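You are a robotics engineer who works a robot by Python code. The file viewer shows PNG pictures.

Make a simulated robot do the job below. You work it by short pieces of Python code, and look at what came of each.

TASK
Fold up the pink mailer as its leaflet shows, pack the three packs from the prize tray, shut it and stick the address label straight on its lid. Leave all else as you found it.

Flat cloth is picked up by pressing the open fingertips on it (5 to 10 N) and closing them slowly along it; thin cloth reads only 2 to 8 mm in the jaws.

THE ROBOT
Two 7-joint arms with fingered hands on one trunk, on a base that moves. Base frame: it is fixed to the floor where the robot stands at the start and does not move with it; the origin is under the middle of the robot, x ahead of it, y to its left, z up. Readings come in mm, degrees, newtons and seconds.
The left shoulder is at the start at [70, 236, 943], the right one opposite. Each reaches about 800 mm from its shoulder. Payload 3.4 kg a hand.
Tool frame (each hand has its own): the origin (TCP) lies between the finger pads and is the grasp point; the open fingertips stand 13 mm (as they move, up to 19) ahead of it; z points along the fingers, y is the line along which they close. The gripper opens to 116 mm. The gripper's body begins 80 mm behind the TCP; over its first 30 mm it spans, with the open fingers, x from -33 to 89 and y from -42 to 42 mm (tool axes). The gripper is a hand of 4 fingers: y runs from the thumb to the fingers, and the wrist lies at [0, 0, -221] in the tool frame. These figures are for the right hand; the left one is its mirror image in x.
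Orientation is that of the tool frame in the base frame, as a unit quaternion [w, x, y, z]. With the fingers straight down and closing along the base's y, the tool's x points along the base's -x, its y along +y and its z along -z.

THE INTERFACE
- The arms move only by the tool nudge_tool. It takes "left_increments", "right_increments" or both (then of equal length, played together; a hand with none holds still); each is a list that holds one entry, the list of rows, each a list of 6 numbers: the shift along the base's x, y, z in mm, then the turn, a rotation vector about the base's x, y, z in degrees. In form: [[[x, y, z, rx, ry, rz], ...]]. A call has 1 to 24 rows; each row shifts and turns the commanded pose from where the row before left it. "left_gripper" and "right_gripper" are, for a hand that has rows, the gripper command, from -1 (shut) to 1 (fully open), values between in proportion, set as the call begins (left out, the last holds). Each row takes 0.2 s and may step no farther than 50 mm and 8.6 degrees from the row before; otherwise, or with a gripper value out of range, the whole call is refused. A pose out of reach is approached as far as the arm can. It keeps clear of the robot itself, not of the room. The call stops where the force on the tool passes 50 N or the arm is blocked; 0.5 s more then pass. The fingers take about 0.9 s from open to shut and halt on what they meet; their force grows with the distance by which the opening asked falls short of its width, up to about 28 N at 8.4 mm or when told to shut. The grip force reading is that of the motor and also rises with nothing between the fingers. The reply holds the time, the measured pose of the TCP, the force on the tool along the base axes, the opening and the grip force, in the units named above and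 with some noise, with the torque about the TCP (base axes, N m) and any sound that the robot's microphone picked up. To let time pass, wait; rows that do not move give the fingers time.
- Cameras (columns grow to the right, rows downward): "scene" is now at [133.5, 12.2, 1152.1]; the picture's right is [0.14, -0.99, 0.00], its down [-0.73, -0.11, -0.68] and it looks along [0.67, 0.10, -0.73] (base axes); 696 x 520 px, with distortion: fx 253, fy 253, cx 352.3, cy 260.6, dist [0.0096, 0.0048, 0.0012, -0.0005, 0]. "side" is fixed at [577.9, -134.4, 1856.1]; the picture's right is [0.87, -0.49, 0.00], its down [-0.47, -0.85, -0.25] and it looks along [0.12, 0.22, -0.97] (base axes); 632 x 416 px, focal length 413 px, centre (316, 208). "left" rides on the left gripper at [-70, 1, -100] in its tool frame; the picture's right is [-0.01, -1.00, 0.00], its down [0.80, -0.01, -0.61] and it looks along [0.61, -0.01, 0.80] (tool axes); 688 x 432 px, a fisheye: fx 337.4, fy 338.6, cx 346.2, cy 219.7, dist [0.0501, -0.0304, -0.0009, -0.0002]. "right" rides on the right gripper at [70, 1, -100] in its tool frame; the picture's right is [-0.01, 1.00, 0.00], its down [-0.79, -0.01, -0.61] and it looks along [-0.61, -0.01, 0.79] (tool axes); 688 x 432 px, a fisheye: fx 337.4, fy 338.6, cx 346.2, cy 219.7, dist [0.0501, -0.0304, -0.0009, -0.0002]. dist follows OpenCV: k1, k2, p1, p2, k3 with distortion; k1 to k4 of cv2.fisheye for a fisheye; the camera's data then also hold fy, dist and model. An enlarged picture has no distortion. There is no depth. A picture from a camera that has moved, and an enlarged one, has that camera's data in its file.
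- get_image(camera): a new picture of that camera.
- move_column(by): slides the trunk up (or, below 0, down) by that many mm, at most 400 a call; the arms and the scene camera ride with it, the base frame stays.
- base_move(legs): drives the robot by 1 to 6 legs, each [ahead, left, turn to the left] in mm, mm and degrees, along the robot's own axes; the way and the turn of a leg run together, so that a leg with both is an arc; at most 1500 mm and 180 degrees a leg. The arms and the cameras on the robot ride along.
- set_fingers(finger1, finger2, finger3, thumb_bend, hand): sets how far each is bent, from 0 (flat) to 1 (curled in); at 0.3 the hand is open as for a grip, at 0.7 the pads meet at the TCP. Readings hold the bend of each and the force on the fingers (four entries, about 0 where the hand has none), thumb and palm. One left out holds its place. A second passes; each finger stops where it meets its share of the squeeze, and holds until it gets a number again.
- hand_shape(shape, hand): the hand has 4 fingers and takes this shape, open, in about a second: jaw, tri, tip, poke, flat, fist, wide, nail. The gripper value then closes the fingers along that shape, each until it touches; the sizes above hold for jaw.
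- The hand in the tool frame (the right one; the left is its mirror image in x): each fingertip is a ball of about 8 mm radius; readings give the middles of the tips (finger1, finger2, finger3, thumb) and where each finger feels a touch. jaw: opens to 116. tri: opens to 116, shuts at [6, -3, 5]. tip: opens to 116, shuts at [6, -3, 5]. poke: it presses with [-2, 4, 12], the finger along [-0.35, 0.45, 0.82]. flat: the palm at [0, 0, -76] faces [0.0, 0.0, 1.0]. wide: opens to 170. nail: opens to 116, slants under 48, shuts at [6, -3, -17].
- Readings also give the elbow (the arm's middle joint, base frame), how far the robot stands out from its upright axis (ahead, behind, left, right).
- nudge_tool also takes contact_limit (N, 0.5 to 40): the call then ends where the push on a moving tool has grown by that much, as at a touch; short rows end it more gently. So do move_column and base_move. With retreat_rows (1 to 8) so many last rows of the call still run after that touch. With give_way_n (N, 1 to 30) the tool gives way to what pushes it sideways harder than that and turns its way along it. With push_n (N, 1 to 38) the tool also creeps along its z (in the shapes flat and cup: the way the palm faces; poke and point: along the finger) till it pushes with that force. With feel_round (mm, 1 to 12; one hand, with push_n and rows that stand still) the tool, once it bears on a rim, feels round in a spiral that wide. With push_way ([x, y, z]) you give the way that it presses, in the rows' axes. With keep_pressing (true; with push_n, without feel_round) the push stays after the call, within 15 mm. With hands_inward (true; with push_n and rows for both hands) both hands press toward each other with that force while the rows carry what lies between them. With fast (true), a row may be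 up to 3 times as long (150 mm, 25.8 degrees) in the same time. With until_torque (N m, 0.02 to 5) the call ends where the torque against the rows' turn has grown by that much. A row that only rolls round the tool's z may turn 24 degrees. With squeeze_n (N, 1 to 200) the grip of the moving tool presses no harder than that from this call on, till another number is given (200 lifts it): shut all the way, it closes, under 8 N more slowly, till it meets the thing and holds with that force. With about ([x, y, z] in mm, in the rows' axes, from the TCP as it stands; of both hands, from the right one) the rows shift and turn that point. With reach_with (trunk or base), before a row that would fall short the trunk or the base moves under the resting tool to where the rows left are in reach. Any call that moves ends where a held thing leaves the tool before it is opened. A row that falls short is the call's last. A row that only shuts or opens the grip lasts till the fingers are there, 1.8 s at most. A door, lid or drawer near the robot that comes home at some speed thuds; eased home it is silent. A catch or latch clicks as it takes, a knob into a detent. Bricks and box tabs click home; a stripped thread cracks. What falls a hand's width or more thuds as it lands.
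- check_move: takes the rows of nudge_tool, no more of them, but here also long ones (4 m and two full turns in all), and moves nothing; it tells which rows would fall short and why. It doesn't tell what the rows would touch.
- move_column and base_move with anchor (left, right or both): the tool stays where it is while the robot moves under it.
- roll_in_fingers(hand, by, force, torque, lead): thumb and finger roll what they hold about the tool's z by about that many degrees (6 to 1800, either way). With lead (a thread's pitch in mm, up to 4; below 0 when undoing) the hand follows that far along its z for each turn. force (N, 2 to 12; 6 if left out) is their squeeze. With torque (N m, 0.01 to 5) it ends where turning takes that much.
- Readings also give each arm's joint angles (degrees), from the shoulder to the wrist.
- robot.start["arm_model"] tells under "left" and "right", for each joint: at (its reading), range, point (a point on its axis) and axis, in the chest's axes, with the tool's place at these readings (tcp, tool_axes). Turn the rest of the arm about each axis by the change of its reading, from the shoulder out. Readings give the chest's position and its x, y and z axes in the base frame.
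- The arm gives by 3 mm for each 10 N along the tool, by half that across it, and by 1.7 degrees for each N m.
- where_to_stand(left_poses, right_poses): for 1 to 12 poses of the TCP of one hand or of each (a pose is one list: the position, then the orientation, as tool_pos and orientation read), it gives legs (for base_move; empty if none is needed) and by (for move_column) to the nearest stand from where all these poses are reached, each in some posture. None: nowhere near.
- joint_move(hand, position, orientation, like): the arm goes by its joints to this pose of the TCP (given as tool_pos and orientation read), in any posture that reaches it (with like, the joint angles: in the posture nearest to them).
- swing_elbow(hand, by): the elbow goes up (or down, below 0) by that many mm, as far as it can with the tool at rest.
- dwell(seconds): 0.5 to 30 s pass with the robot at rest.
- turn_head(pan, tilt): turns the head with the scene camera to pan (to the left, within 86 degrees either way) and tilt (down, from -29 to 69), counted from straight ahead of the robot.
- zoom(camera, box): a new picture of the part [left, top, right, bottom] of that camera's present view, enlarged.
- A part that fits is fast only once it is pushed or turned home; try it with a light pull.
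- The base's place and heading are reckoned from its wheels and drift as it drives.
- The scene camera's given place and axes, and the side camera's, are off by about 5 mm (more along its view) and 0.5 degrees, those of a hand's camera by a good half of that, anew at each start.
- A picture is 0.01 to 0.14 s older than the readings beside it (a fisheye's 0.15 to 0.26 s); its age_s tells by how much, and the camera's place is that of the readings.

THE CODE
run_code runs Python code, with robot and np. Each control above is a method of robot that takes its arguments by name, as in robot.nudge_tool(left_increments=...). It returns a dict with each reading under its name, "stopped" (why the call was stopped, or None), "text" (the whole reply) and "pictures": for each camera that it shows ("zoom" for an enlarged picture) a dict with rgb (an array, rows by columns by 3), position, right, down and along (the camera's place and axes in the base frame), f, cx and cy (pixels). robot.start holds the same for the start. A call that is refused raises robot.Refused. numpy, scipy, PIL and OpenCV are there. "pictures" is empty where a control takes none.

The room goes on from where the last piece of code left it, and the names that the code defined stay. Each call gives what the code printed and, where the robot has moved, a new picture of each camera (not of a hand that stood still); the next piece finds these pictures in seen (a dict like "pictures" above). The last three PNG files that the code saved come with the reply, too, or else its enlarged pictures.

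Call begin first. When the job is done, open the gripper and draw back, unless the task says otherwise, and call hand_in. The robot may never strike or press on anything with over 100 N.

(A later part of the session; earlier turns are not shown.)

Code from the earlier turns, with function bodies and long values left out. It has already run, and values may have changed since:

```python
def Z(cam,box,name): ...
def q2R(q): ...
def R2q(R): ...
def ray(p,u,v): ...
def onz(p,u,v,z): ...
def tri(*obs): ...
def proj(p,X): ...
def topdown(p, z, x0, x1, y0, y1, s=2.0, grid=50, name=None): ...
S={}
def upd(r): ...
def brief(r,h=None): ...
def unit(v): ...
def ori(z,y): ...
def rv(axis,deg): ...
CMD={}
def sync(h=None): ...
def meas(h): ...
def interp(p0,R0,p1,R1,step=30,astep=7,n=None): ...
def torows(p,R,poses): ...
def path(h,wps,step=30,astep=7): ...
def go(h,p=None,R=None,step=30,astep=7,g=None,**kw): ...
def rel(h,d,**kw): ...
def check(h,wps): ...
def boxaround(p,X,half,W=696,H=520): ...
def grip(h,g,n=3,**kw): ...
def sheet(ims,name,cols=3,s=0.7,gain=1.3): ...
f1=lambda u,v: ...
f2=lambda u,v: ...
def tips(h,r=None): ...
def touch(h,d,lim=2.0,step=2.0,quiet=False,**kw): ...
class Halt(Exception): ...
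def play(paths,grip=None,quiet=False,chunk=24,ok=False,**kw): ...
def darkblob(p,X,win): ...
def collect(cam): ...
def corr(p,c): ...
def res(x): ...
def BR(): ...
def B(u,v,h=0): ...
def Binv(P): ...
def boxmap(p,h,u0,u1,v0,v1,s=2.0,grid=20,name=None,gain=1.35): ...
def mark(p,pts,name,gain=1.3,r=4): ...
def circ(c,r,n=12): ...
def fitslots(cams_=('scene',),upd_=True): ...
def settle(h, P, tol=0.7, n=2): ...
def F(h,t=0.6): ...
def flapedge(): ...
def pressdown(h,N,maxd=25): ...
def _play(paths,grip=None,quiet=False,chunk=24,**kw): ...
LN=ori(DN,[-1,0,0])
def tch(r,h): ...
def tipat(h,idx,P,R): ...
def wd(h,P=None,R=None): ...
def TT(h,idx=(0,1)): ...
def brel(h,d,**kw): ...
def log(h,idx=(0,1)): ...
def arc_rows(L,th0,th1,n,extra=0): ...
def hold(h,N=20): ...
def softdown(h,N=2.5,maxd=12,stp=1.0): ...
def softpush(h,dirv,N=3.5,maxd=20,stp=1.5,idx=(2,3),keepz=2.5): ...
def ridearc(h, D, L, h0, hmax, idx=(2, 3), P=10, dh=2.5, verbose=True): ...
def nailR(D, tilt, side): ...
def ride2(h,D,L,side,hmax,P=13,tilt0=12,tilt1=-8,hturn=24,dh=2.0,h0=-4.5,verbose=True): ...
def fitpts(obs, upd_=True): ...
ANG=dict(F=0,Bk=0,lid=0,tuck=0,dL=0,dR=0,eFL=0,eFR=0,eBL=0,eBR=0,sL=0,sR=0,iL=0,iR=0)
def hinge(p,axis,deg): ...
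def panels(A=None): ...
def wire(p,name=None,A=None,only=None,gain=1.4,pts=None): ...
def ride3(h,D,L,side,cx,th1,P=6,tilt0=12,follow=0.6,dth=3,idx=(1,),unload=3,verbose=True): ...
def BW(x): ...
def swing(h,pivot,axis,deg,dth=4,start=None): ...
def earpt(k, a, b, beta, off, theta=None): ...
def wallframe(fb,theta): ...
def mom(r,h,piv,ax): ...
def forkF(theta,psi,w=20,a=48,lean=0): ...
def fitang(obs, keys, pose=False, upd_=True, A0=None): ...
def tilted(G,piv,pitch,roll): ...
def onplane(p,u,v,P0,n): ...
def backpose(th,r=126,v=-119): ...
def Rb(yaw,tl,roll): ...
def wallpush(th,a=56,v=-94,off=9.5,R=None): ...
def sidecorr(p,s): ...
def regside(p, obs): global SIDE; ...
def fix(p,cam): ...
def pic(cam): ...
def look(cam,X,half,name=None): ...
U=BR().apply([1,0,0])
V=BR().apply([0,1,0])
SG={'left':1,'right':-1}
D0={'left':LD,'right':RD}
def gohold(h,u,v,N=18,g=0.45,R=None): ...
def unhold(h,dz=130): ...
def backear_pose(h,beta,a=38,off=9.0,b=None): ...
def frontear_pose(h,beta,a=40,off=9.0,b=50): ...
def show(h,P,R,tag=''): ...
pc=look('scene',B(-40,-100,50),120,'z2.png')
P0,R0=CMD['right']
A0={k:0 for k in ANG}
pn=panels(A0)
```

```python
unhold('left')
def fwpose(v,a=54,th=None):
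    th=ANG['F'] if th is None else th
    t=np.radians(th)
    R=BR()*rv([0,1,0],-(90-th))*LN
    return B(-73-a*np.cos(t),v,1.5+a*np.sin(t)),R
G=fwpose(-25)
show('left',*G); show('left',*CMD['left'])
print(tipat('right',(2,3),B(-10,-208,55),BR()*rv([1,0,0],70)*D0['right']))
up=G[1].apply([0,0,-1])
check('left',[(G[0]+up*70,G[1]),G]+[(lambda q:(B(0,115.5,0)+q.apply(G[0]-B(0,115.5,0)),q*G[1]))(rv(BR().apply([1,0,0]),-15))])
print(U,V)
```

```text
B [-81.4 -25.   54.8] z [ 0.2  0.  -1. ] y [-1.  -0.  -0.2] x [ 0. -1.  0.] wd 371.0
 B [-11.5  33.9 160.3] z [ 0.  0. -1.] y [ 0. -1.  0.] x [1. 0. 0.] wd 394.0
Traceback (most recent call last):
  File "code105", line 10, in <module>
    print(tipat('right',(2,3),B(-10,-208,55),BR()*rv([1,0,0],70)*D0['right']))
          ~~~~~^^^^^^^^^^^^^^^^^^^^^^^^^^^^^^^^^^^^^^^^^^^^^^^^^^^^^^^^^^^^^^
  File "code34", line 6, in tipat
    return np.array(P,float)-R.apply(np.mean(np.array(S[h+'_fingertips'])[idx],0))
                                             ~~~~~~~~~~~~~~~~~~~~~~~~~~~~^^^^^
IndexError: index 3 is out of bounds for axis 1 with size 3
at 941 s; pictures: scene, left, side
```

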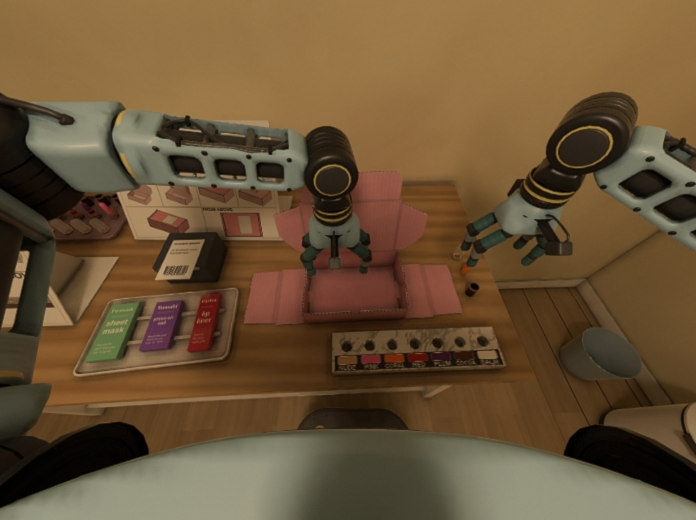

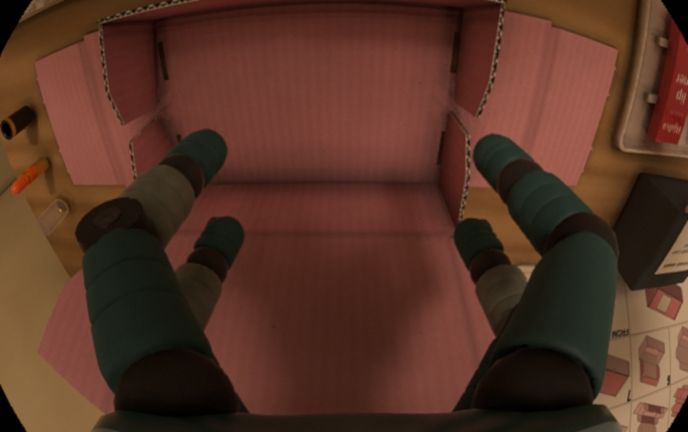

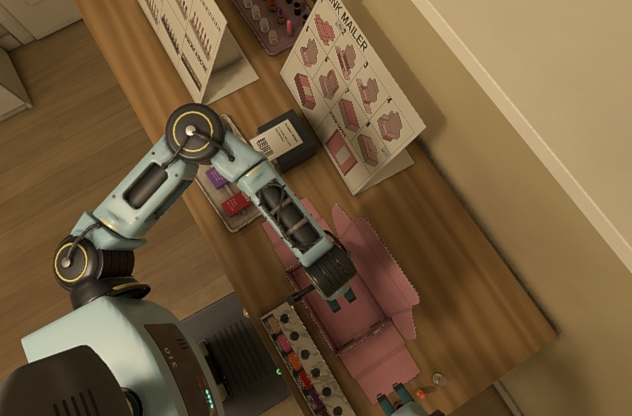

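```python
def tp(h,idx,P,R): return (tipat(h,list(idx),P,R),R)
def Rt(h,tau,yaw=0):  # hand tilted so that it points inward (toward box centre), tau from vertical
    return BR()*rv([0,0,1],yaw)*rv([1,0,0],-SG[h]*tau)*D0[h]
def rolled(G,s,deg):
    piv=B(0,s*115.5,0); q=rv(BR().apply([1,0,0]),-s*deg)
    return (piv+q.apply(G[0]-piv),q*G[1])
up=G[1].apply([0,0,-1])
check('left',[(G[0]+up*70,G[1]),G,rolled(G,1,15)])
Ra=Rt('right',70)
A1=tp('right',(2,3),B(-10,-275,85),Ra); A2=tp('right',(2,3),B(-10,-208,55),Ra); A3=tp('right',(2,3),B(-10,-113,103),Ra)
for a in (A1,A2,A3): show('right',*a)
check('right',[(A1[0]+[0,0,60],Ra),A1,A2,A3])
grip('left',-0.48,n=3,quiet=True)
r=play({'left':path('left',[(G[0]+up*70,G[1])],step=20,astep=7)},quiet=True)
pl=pic('left'); wire(pl,'lw.png')
print(S['left_gripper_width'])
```

```text
left every row is in reach
left fingertips at the last pose, as now bent (base frame): [[510.0, -112.0, 866.0], [512.0, -148.0, 876.0], [610.0, -140.0, 891.0], [609.0, -104.0, 881.0]]
 B [ -10.  -262.3  133.6] z [-0.   0.9 -0.3] y [-0.   0.3  0.9] x [-1. -0.  0.] wd 464.0
 B [ -10.  -195.3  103.6] z [-0.   0.9 -0.3] y [-0.   0.3  0.9] x [-1. -0.  0.] wd 443.0
 B [  -9.9 -100.3  151.6] z [-0.   0.9 -0.3] y [-0.   0.3  0.9] x [-1. -0.  0.] wd 392.0
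right every row is in reach
right fingertips at the last pose, as now bent (base frame): [[615.0, -197.0, 988.0], [653.0, -195.0, 988.0], [654.0, -230.0, 894.0], [616.0, -231.0, 894.0]]
31.2
at 946 s; pictures: scene, left, side, lw.png
```

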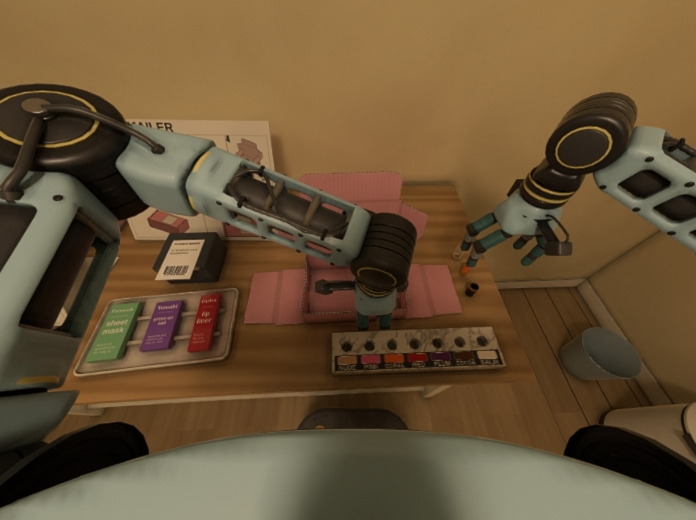

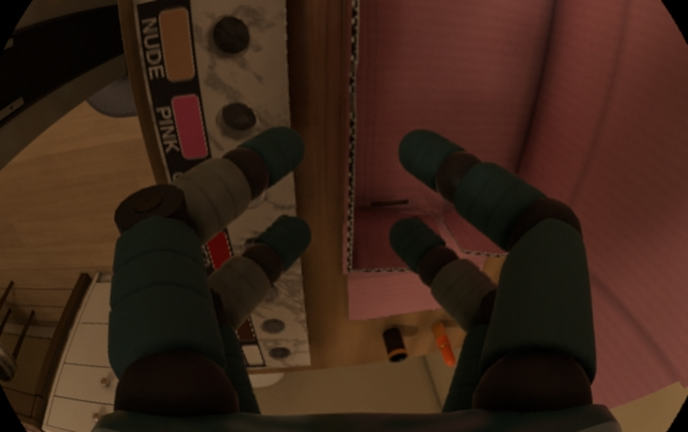

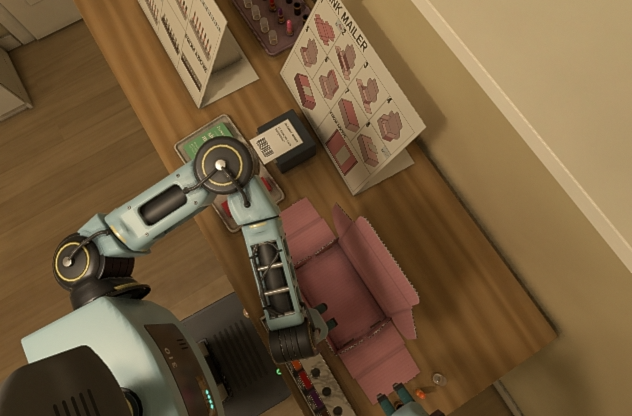

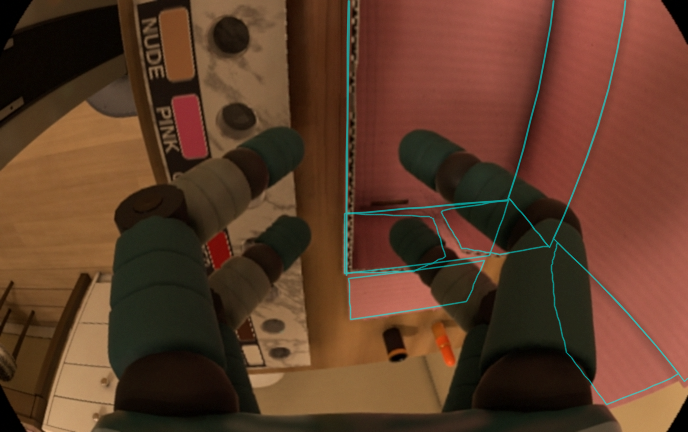

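```python
r=play({'right':path('right',[(A1[0]+[0,-25,60],Ra)],step=20,astep=7)},quiet=True)
G=(G[0]+U*1.5,G[1])
r=play({'left':path('left',[G],step=12)},quiet=True); settle('left',G[0]); F('left')
grip('left',-1,n=5,squeeze_n=22,quiet=True); F('left')
Gc=CMD['left']
r=play({'left':path('left',[rolled(Gc,1,d) for d in (3,6,9,12,15)],step=10,astep=3)},quiet=True); F('left')
pr=pic('right'); wire(pr,'rw.png')
```

```text
left [ 561.8 -144.7  853. ] F [-0.4, -0.1, 0.3] w 31.2 ff [0.1, 0.0, 0.0, 0.0, 0.0, 0.1]
left [ 561.8 -144.7  852.9] F [-0.9, 0.5, 0.2] w 2.6 ff [18.5, 19.4, 18.5, 0.1, 19.4, 0.0]
left [ 561.1 -122.6  886.8] F [-0.1, -0.5, 0.6] w 2.5 ff [19.8, 19.2, 17.9, 0.0, 21.1, 0.0]
at 960 s; pictures: scene, right, left, side, rw.png
```

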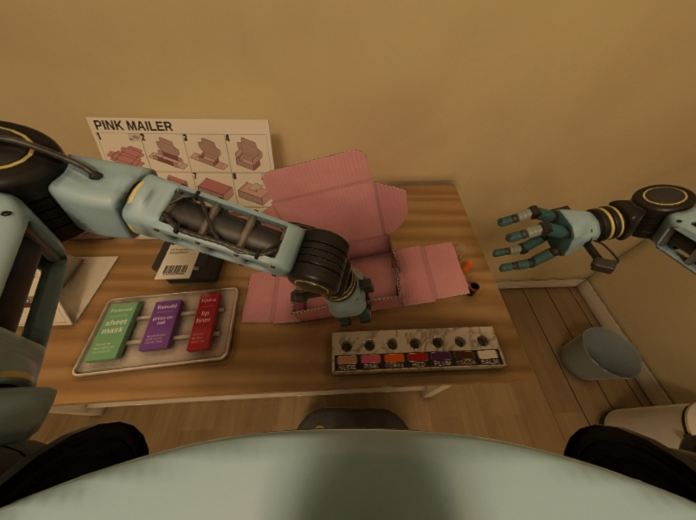

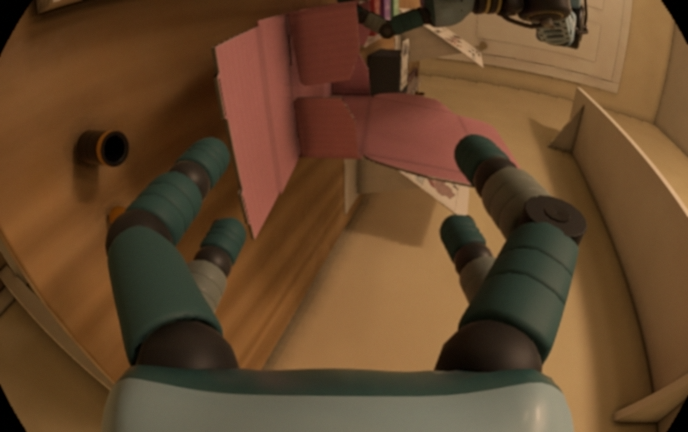

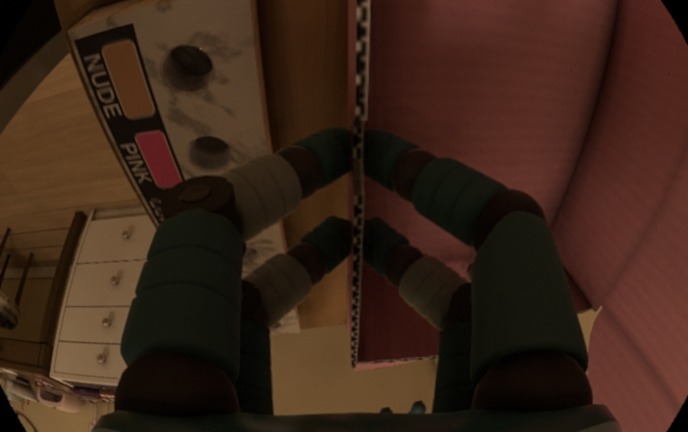

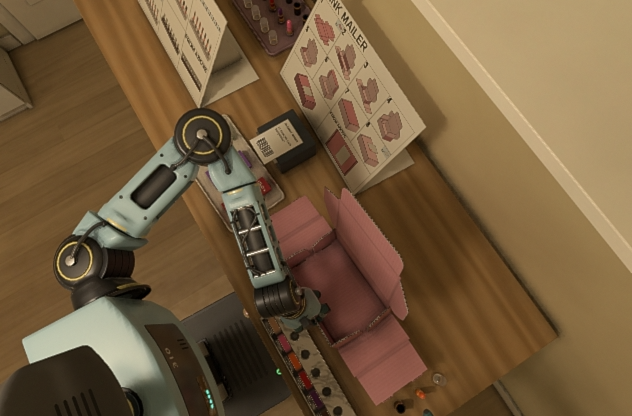

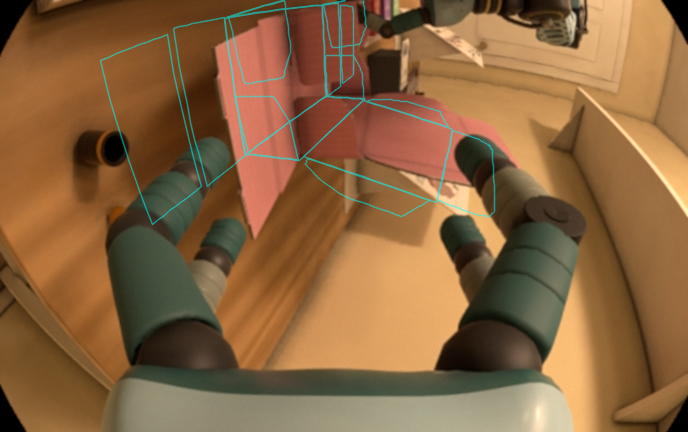

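```python
pc=pic('scene'); ps=pic('side')
for o in [((pr,216,47),(pc,471,294),(ps,374,403)),((pr,252,238),(pc,455,243),(ps,423,375))]:
    t=tri(*o); print(t, np.round(Binv(t[0]),1))
```

```text
(array([ 586.5, -356.5,  891.8]), [2.0, 3.3, 2.8]) [ -63.4 -237.7   92.3]
(array([ 712.5, -357.1,  898.2]), [3.5, 3.5, 4.9]) [  62.5 -243.5   98.7]
at 960 s; pictures: none, as the robot has not moved
```

```python
A1=tp('right',(2,3),B(-10,-270,82),Ra); A1b=tp('right',(2,3),B(-10,-245,72),Ra); A2=tp('right',(2,3),B(-10,-208,60),Ra)
r=play({'right':path('right',[A1],step=15)},quiet=True); log('right',(2,3))
r=play({'right':path('right',[A1b,A2],step=10)},quiet=True); F('right'); log('right',(2,3))
```

```text
[  -9.9 -272.8   71.9] F [-0.5  0.6  0.5] [0.0, 0.0, 0.0, 0.0, 0.0] [] []
right [ 639.6 -314.7  899.8] F [0.2, 0.0, 0.2] w 84.9 ff [0.1, 0.1, 0.0, 0.0, 0.0, 0.0]
[  -9.1 -210.9   51.7] F [ 0.2 -0.   0.2] [0.1, 0.1, 0.0, 0.0, 0.0] [] []
at 965 s; pictures: scene, right, side
```

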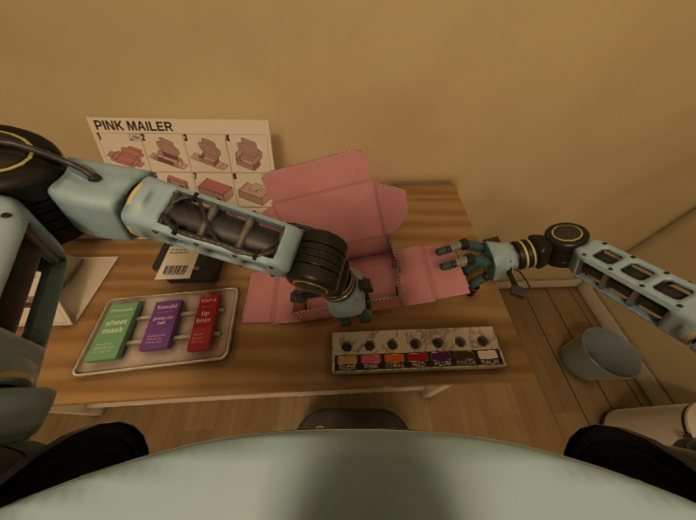

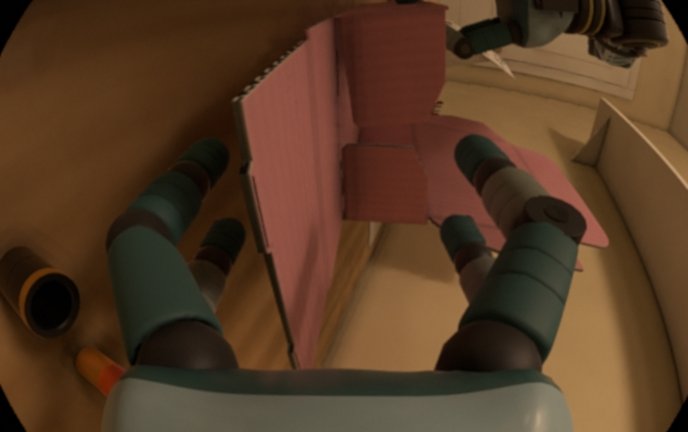

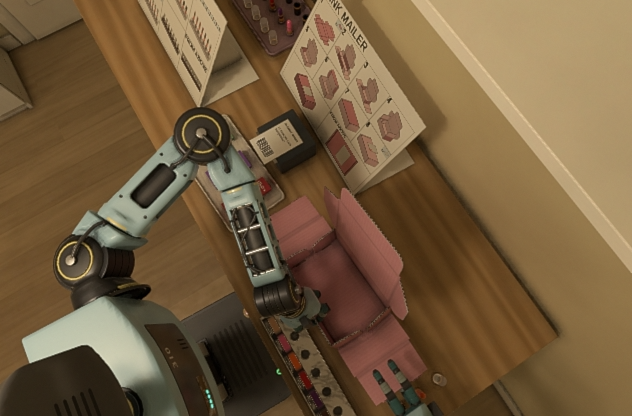

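```python
r=play({'left':path('left',[rolled(Gc,1,d) for d in (12,9,6,3,0)],step=10,astep=3)},quiet=True); F('left'); F('right'); log('right',(2,3))
def flappt(s,th,a,off=9.5,u=-10):
    t=np.radians(th)
    return B(u,s*(115.5+a*np.cos(t)+off*np.sin(t)),1.5+a*np.sin(t)-off*np.cos(t))
for ths in ([42,48,54],):
    r=play({'right':path('right',[tp('right',(2,3),flappt(-1,t,108),Ra) for t in ths],step=8)},quiet=True); F('right'); log('right',(2,3)); print(S['left_ft_force'],S['left_torque'])
pc=look('scene',B(0,-150,60),140,'z1.png')
```

```text
left [ 561.3 -144.6  853.8] F [0.1, 1.2, 0.1] w 3.2 ff [19.6, 21.0, 21.1, 0.0, 20.1, 0.1]
right [ 639.6 -314.5  899.6] F [-0.4, 0.0, -1.6] w 83.5 ff [0.1, 0.1, 0.0, 0.1, 1.1, 0.0]
[  -8.  -210.4   51.9] F [-0.4  0.  -1.6] [0.1, 0.1, 0.0, 0.1, 1.1] ['[-, -, -, [17.5, -42.8, 6.5]]'] []
right [ 637.  -291.3  922.8] F [0.3, -0.3, -1.2] w 82.1 ff [0.0, 0.1, 0.3, 0.0, 0.9, 0.1]
[ -10.  -187.8   74.2] F [ 0.3 -0.3 -1.2] [0.0, 0.1, 0.3, 0.0, 0.9] ['[-, -, -, [18.0, -44.1, 7.8]]'] []
[-0.3, 0.8, 0.6] [-0.09, 0.0, 0.05]
at 970 s; pictures: scene, right, left, side, z1.png
```

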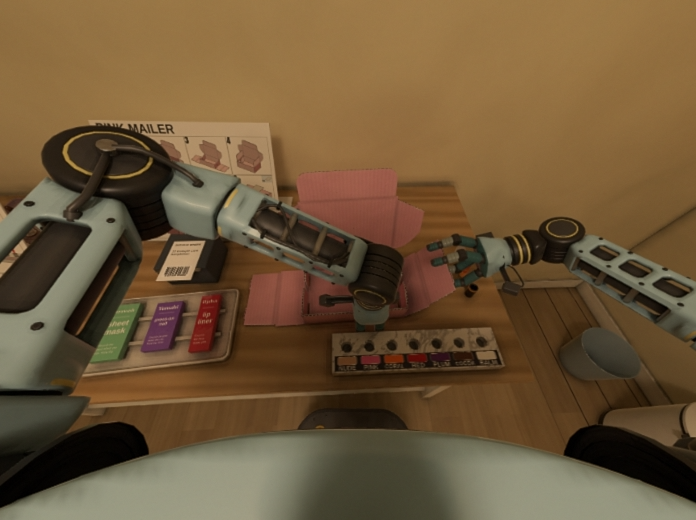

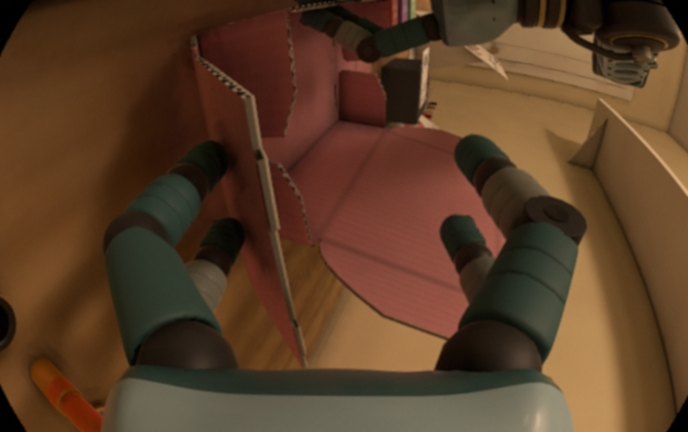

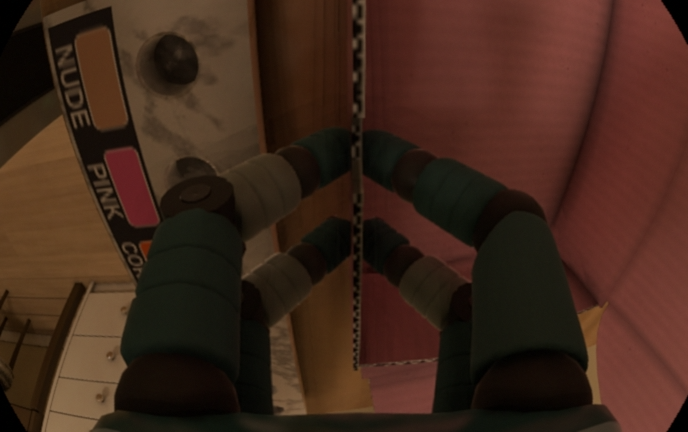

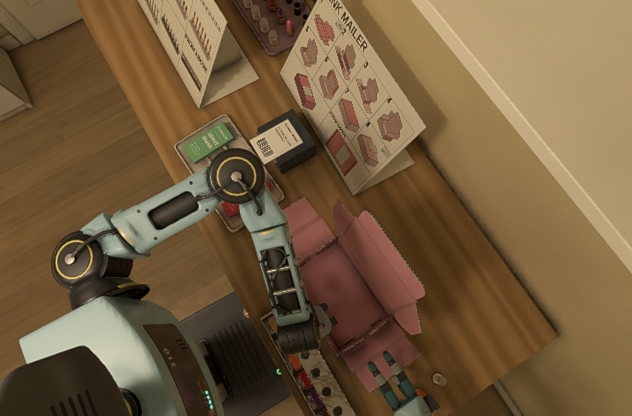

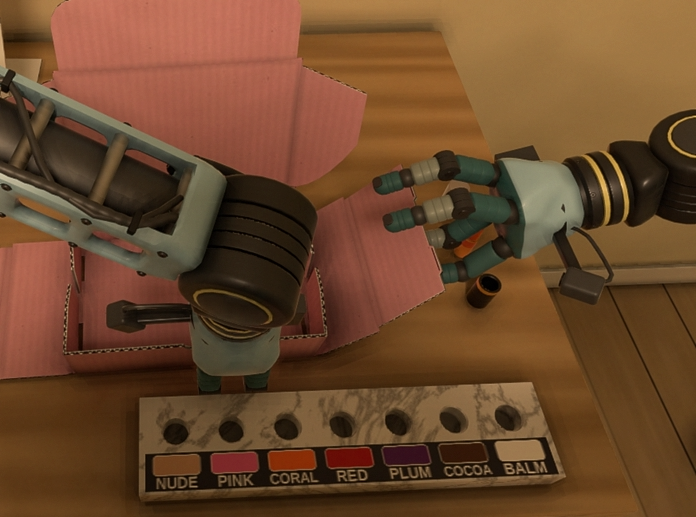

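```python
for ths in ([60,66,72],[78,84,90],[94,98]):
    r=play({'right':path('right',[tp('right',(2,3),flappt(-1,t,104),Ra) for t in ths],step=8)},quiet=True); F('right'); log('right',(2,3)); print(S['left_ft_force'],S['left_torque'])
pc=look('scene',B(0,-120,80),140,'z1.png')
ps=look('side',B(0,-60,60),200,'z2.png')
```

```text
right [ 635.7 -259.7  937.4] F [1.0, -1.6, 0.5] w 83.7 ff [0.0, 0.0, 0.0, 0.0, 1.1, 0.0]
[ -10.8 -155.6   89.3] F [ 0.9 -1.6  0.5] [0.0, 0.0, 0.0, 0.0, 1.1] ['[-, -, -, [18.9, -45.6, 9.9]]'] []
[-0.2, 1.7, -0.6] [0.02, 0.02, 0.03]
right [ 634.  -230.5  947.1] F [-1.0, -1.0, -0.6] w 85.3 ff [0.0, 0.0, 0.0, 0.0, 1.0, 0.0]
[ -11.1 -126.2   98.4] F [-1.  -1.  -0.6] [0.0, 0.0, 0.0, 0.0, 1.0] ['[-, -, -, [19.2, -47.4, 12.2]]'] []
[-0.4, 1.4, -0.1] [-0.02, 0.01, 0.11]
right [ 634.4 -216.3  945.4] F [1.0, -3.4, 0.1] w 83.6 ff [0.0, 0.0, 0.1, 0.0, 3.2, 0.1]
[ -10.1 -113.3   97.3] F [ 0.9 -3.4  0.1] [0.0, 0.0, 0.1, 0.0, 3.2] ['[-, -, -, [22.6, -53.9, 12.6]]'] []
[-0.9, 3.6, -0.8] [-0.03, 0.02, 0.16]
at 977 s; pictures: scene, right, side, z1.png, z2.png
```

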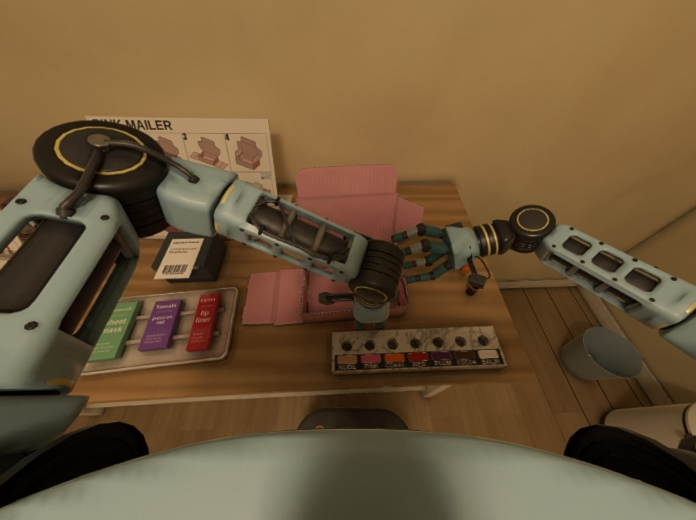

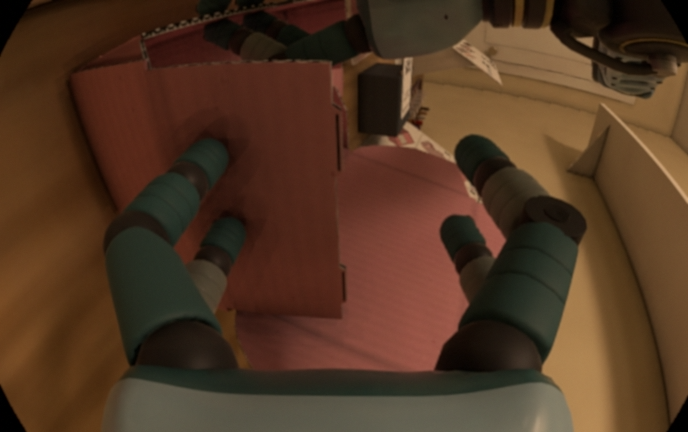

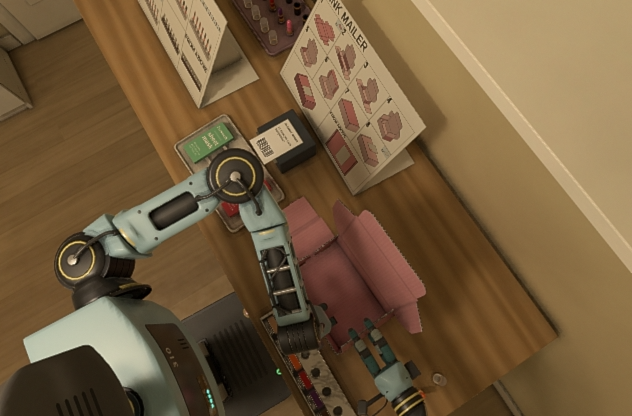

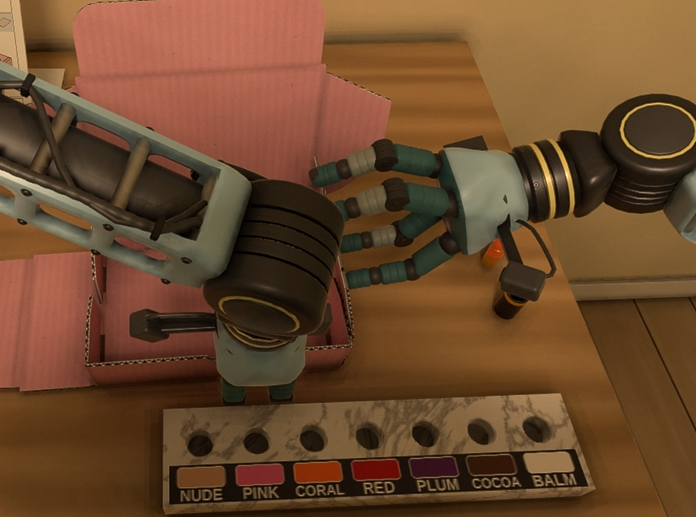

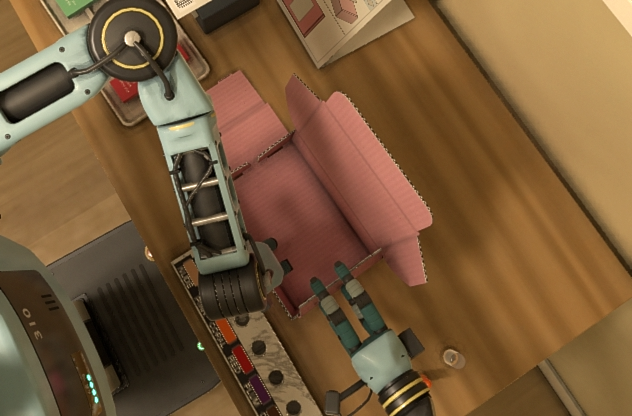

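```python
r=play({'right':path('right',[tp('right',(2,3),flappt(-1,t,104),Ra) for t in (90,80,70,60,52)],step=12)},quiet=True); F('right'); log('right',(2,3))
r=play({'right':path('right',[tp('right',(2,3),B(-10,-245,100),Ra),tp('right',(2,3),B(-10,-275,170),Ra)],step=15)},quiet=True); log('right',(2,3))
grip('left',-0.48,n=4,squeeze_n=200,quiet=True,ok=True)
r=play({'left':path('left',[(Gc[0]+up*70,Gc[1]),(B(-70,120,190),BR()*rv([0,0,1],45)*LN)],step=20)},quiet=True)
pc=look('scene',B(20,0,80),230,'z1.png'); wire(pc,'z1w.png',A=dict(ANG,sR=60))
ps=look('side',B(20,0,60),230,'z2.png'); wire(ps,'z2w.png',A=dict(ANG,sR=60))
```

```text
right [ 638.  -291.2  918.5] F [-0.9, -1.0, 0.0] w 82.7 ff [0.0, 0.0, 0.1, 0.1, 0.1, 0.0]
[  -9.4 -188.1   70.2] F [-0.9 -1.   0. ] [0.0, 0.0, 0.1, 0.1, 0.1] [] []
[  -8.6 -277.3  162.7] F [-0.2 -0.6  1.1] [0.0, 0.1, 0.0, 0.0, 0.1] [] []
at 987 s; pictures: scene, right, left, side, z1w.png, z2.png, z2w.png
```

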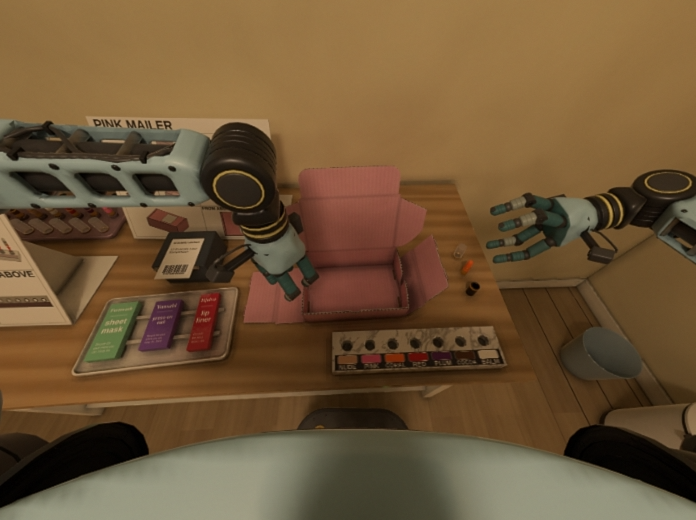

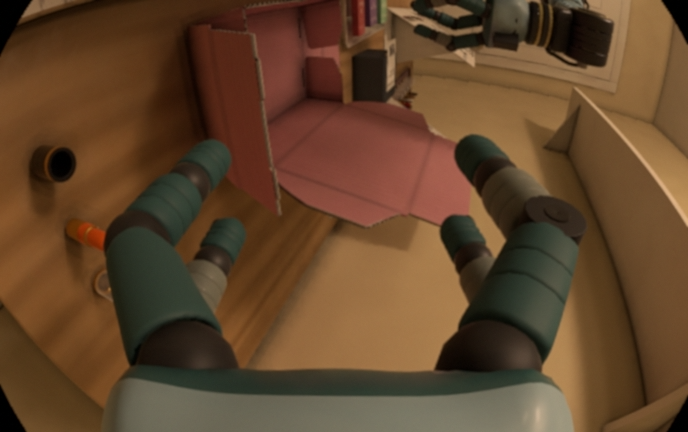

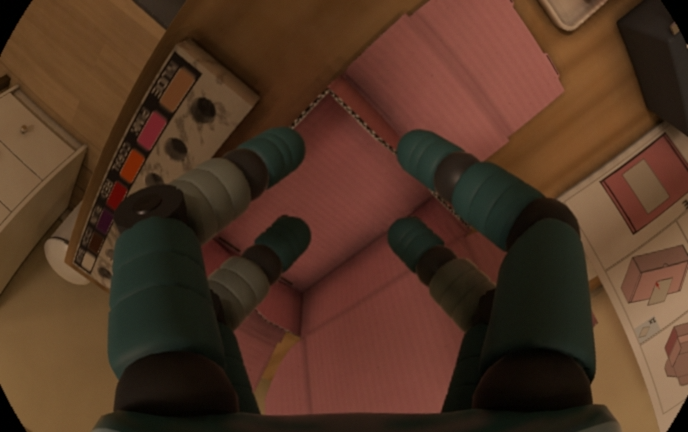

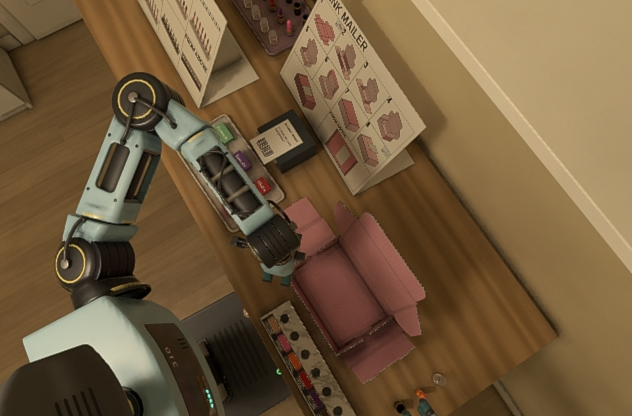

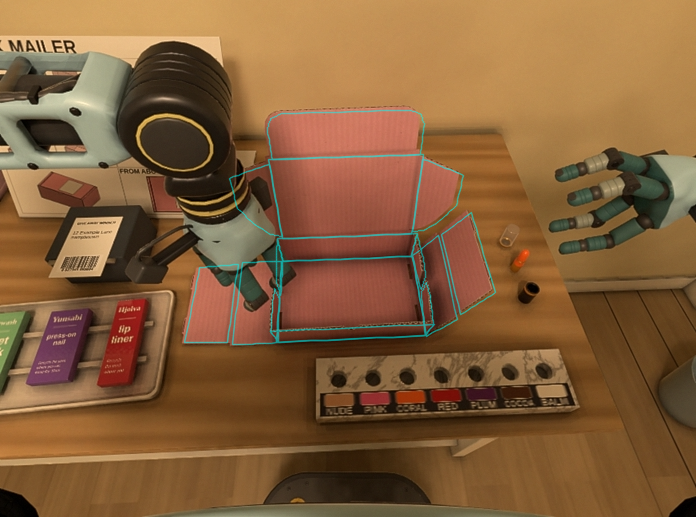

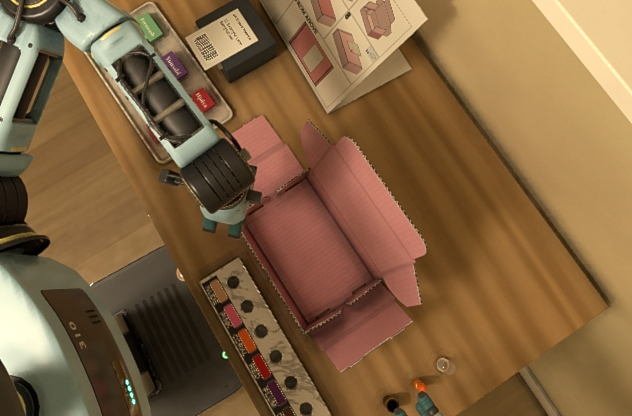

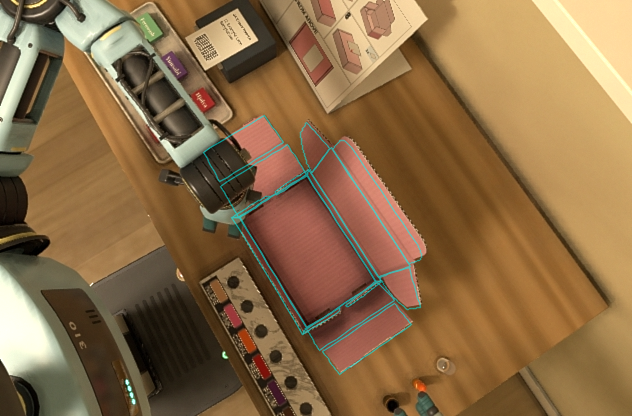

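```python
ANG['sR']=60; ANG['F']=82.5; ANG['lid']=-14
grip('left',0.45,n=3,quiet=True)
La=Rt('left',70)
L1=tp('left',(2,3),B(-10,270,82),La); L1b=tp('left',(2,3),B(-10,245,72),La); L2=tp('left',(2,3),B(-10,208,60),La)
show('left',*L1)
wl=[(B(-40,230,210),Rt('left',25)),(L1[0]+[0,25,60],La)]
check('left',wl+[L1,L2,tp('left',(2,3),flappt(1,98,104),La)])
G=fwpose(25,a=55); up=G[1].apply([0,0,-1])
wr=[(B(-50,-200,250),Rt('right',25)),(B(-80,-60,210),BR()*rv([0,0,1],-30)*LN),(G[0]+up*70,G[1])]
check('right',wr+[G,rolled(G,-1,15)])
r=play({'left':path('left',wl,step=25,astep=7)},quiet=True)
grip('right',-0.48,n=3,quiet=True)
r=play({'right':path('right',wr,step=25,astep=7)},quiet=True)
pr=pic('right'); wire(pr,'rw.png')
```

```text
B [-10.5 257.9 130.5] z [ 0.  -0.9 -0.3] y [ 0.  -0.3  0.9] x [1. 0. 0.] wd 422.0
left every row is in reach
left fingertips at the last pose, as now bent (base frame): [[609.0, -40.0, 993.0], [647.0, -39.0, 993.0], [646.0, -4.0, 899.0], [609.0, -6.0, 899.0]]
right right hand would fall short: row 4 (row 4: the arm would meet the other arm; short by 10.0 mm and 0.0 degrees; another posture of the arm reaches the last pose; with reach_with the robot looks for a place from which the rows are in reach)
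right fingertips at the last pose, as now bent (base frame): [[511.0, -133.0, 866.0], [510.0, -96.0, 875.0], [610.0, -96.0, 889.0], [610.0, -132.0, 879.0]]
at 1000 s; pictures: scene, right, left, side, rw.png
```

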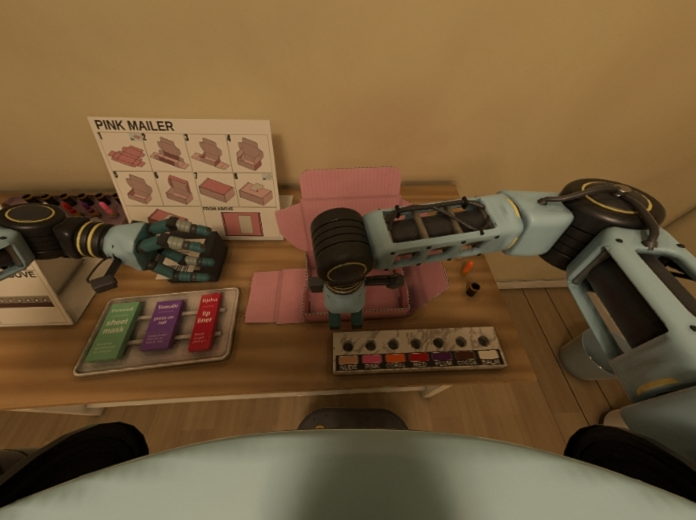

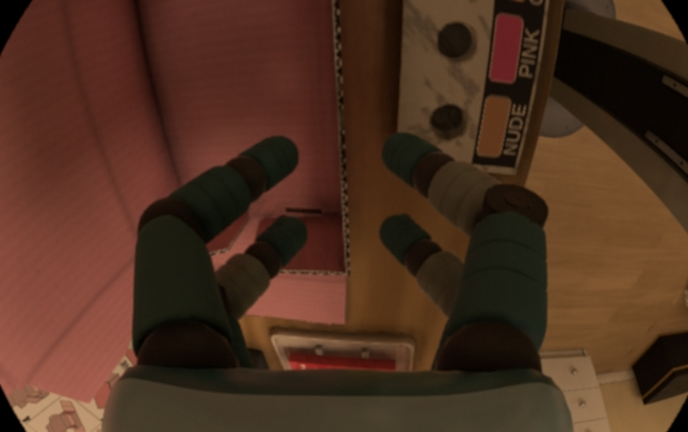

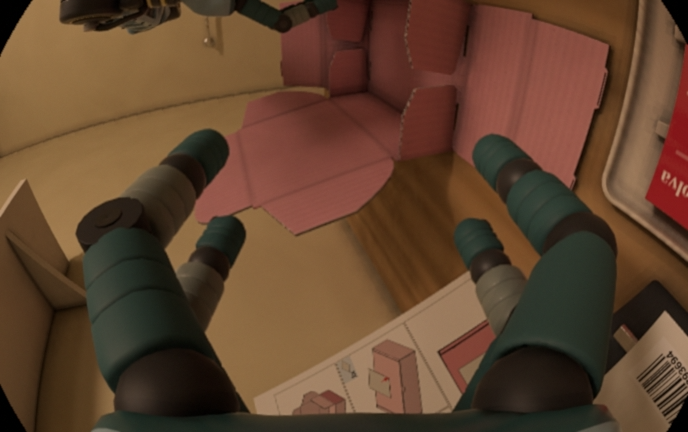

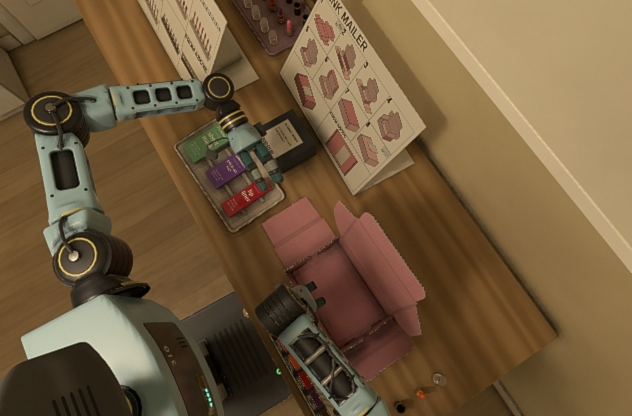

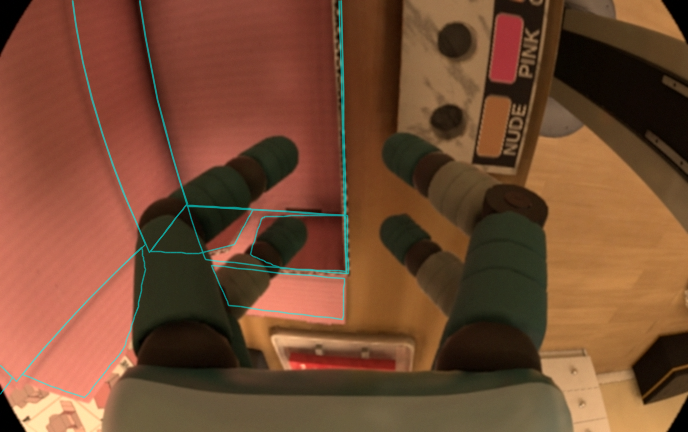

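```python
r=play({'right':path('right',[G],step=12)},quiet=True); settle('right',G[0]); F('right')
grip('right',-1,n=5,squeeze_n=22,quiet=True); F('right')
Gc=CMD['right']
r=play({'right':path('right',[rolled(Gc,-1,d) for d in (3,6,9,12,15)],step=10,astep=3)},quiet=True); F('right')
pl=pic('left'); pc=pic('scene'); ps=pic('side')
mark(pl,[B(-67,245,95),B(69,245,95)],'lm.png')
```

```text
right [558.  -94.2 856.8] F [0.8, 1.2, 0.2] w 30.2 ff [0.0, 0.0, 0.0, 0.0, 0.0, 0.0]
right [558.1 -94.2 856.7] F [0.5, -0.5, 0.3] w 0.1 ff [22.1, 20.3, 20.2, 0.0, 22.5, 0.0]
right [ 559.5 -118.   889.1] F [-0.4, 0.2, -0.5] w 0.1 ff [22.0, 20.5, 20.2, 0.1, 22.2, 0.0]
at 1012 s; pictures: scene, right, side, lm.png
```

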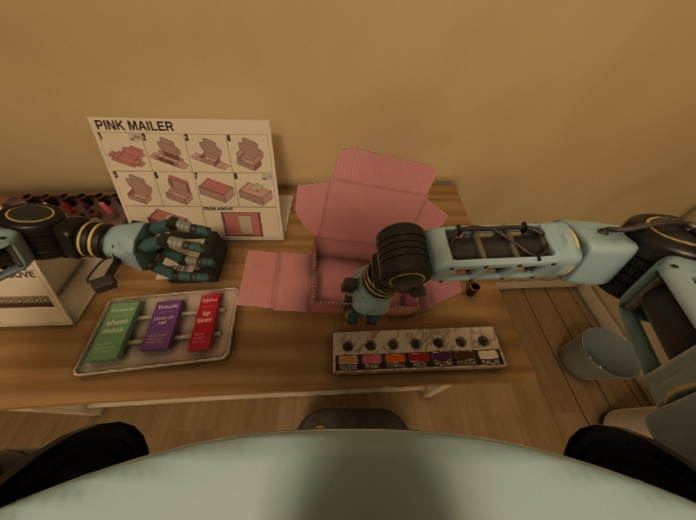

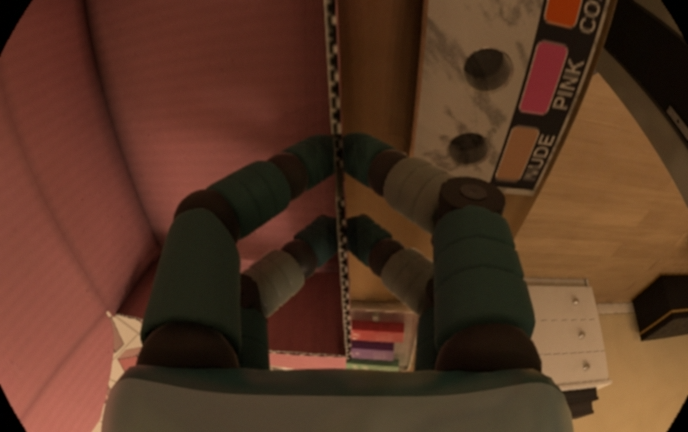

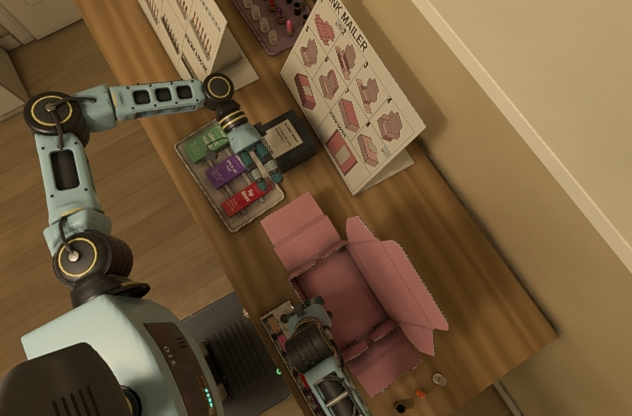

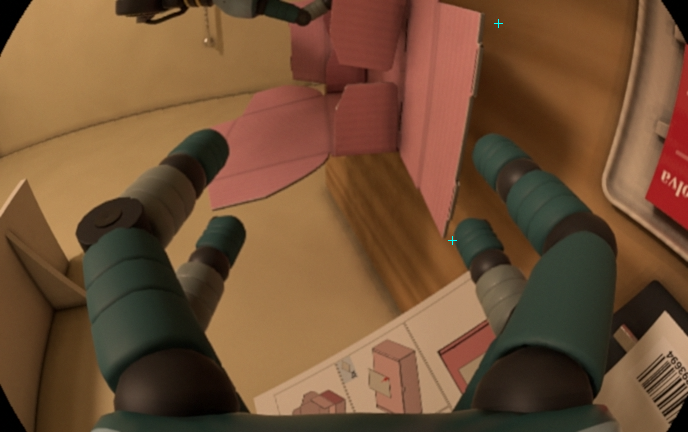

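```python
L1=tp('left',(2,3),B(-5,270,85),La); L1b=tp('left',(2,3),B(-5,245,75),La); L2=tp('left',(2,3),B(-5,206,63),La)
r=play({'left':path('left',[L1],step=15)},quiet=True); log('left',(2,3))
r=play({'left':path('left',[L1b,L2],step=10)},quiet=True); F('left'); log('left',(2,3))
r=play({'right':path('right',[rolled(Gc,-1,d) for d in (12,9,6,3,0)],step=10,astep=3)},quiet=True); F('right'); F('left'); log('left',(2,3))
for ths in ([44,50,56],[62,68,74]):
    r=play({'left':path('left',[tp('left',(2,3),flappt(1,t,106,u=-5),La) for t in ths],step=8)},quiet=True); F('left'); log('left',(2,3)); print(S['right_ft_force'],S['right_torque'])
pc=look('scene',B(0,150,60),140,'z1.png')
```

```text
[ -2.2 271.2  79.5] F [0.3 0.5 0.8] [0.0, 0.0, 0.0, 0.1, 0.1] [] []
left [629.   80.1 905.3] F [-0.6, -0.1, 0.1] w 84.2 ff [0.0, 0.1, 0.0, 0.1, 0.0, 0.0]
[ -2.7 209.2  57.4] F [-0.6 -0.1  0.1] [0.0, 0.1, 0.0, 0.1, 0.0] [] []
right [557.1 -95.7 857.2] F [0.1, 0.9, 2.9] w 0.1 ff [21.5, 21.7, 22.0, 0.0, 21.8, 0.1]
left [628.9  80.2 905.1] F [-0.6, 1.4, -0.8] w 83.7 ff [0.0, 0.0, 0.0, 0.1, 1.3, 0.1]
[ -3.3 209.5  57.8] F [-0.5  1.4 -0.8] [0.0, 0.0, 0.0, 0.1, 1.3] ['[-, -, -, [-19.6, -42.5, 6.9]]'] []
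left [630.6  54.9 924.8] F [-0.8, 0.2, 0.1] w 73.7 ff [0.1, 0.0, 0.9, 0.0, 0.2, 0.0]
[ -1.7 182.1  81.8] F [-0.8  0.2  0.1] [0.1, 0.0, 0.9, 0.0, 0.2] ['[-, -, [18.4, -38.6, 10.0], -]'] []
[0.5, -1.9, 1.8] [0.04, 0.0, -0.07]
left [629.1  29.2 938.8] F [0.5, 0.4, -1.2] w 73.7 ff [0.0, 0.1, 0.9, 0.1, 0.2, 0.1]
[ -4.3 156.7  95.4] F [ 0.5  0.4 -1.2] [0.0, 0.1, 0.9, 0.1, 0.2] ['[-, -, [18.7, -40.6, 10.7], -]'] []
[0.1, -1.5, 0.8] [0.03, 0.01, -0.07]
at 1025 s; pictures: scene, right, left, side, z1.png
```

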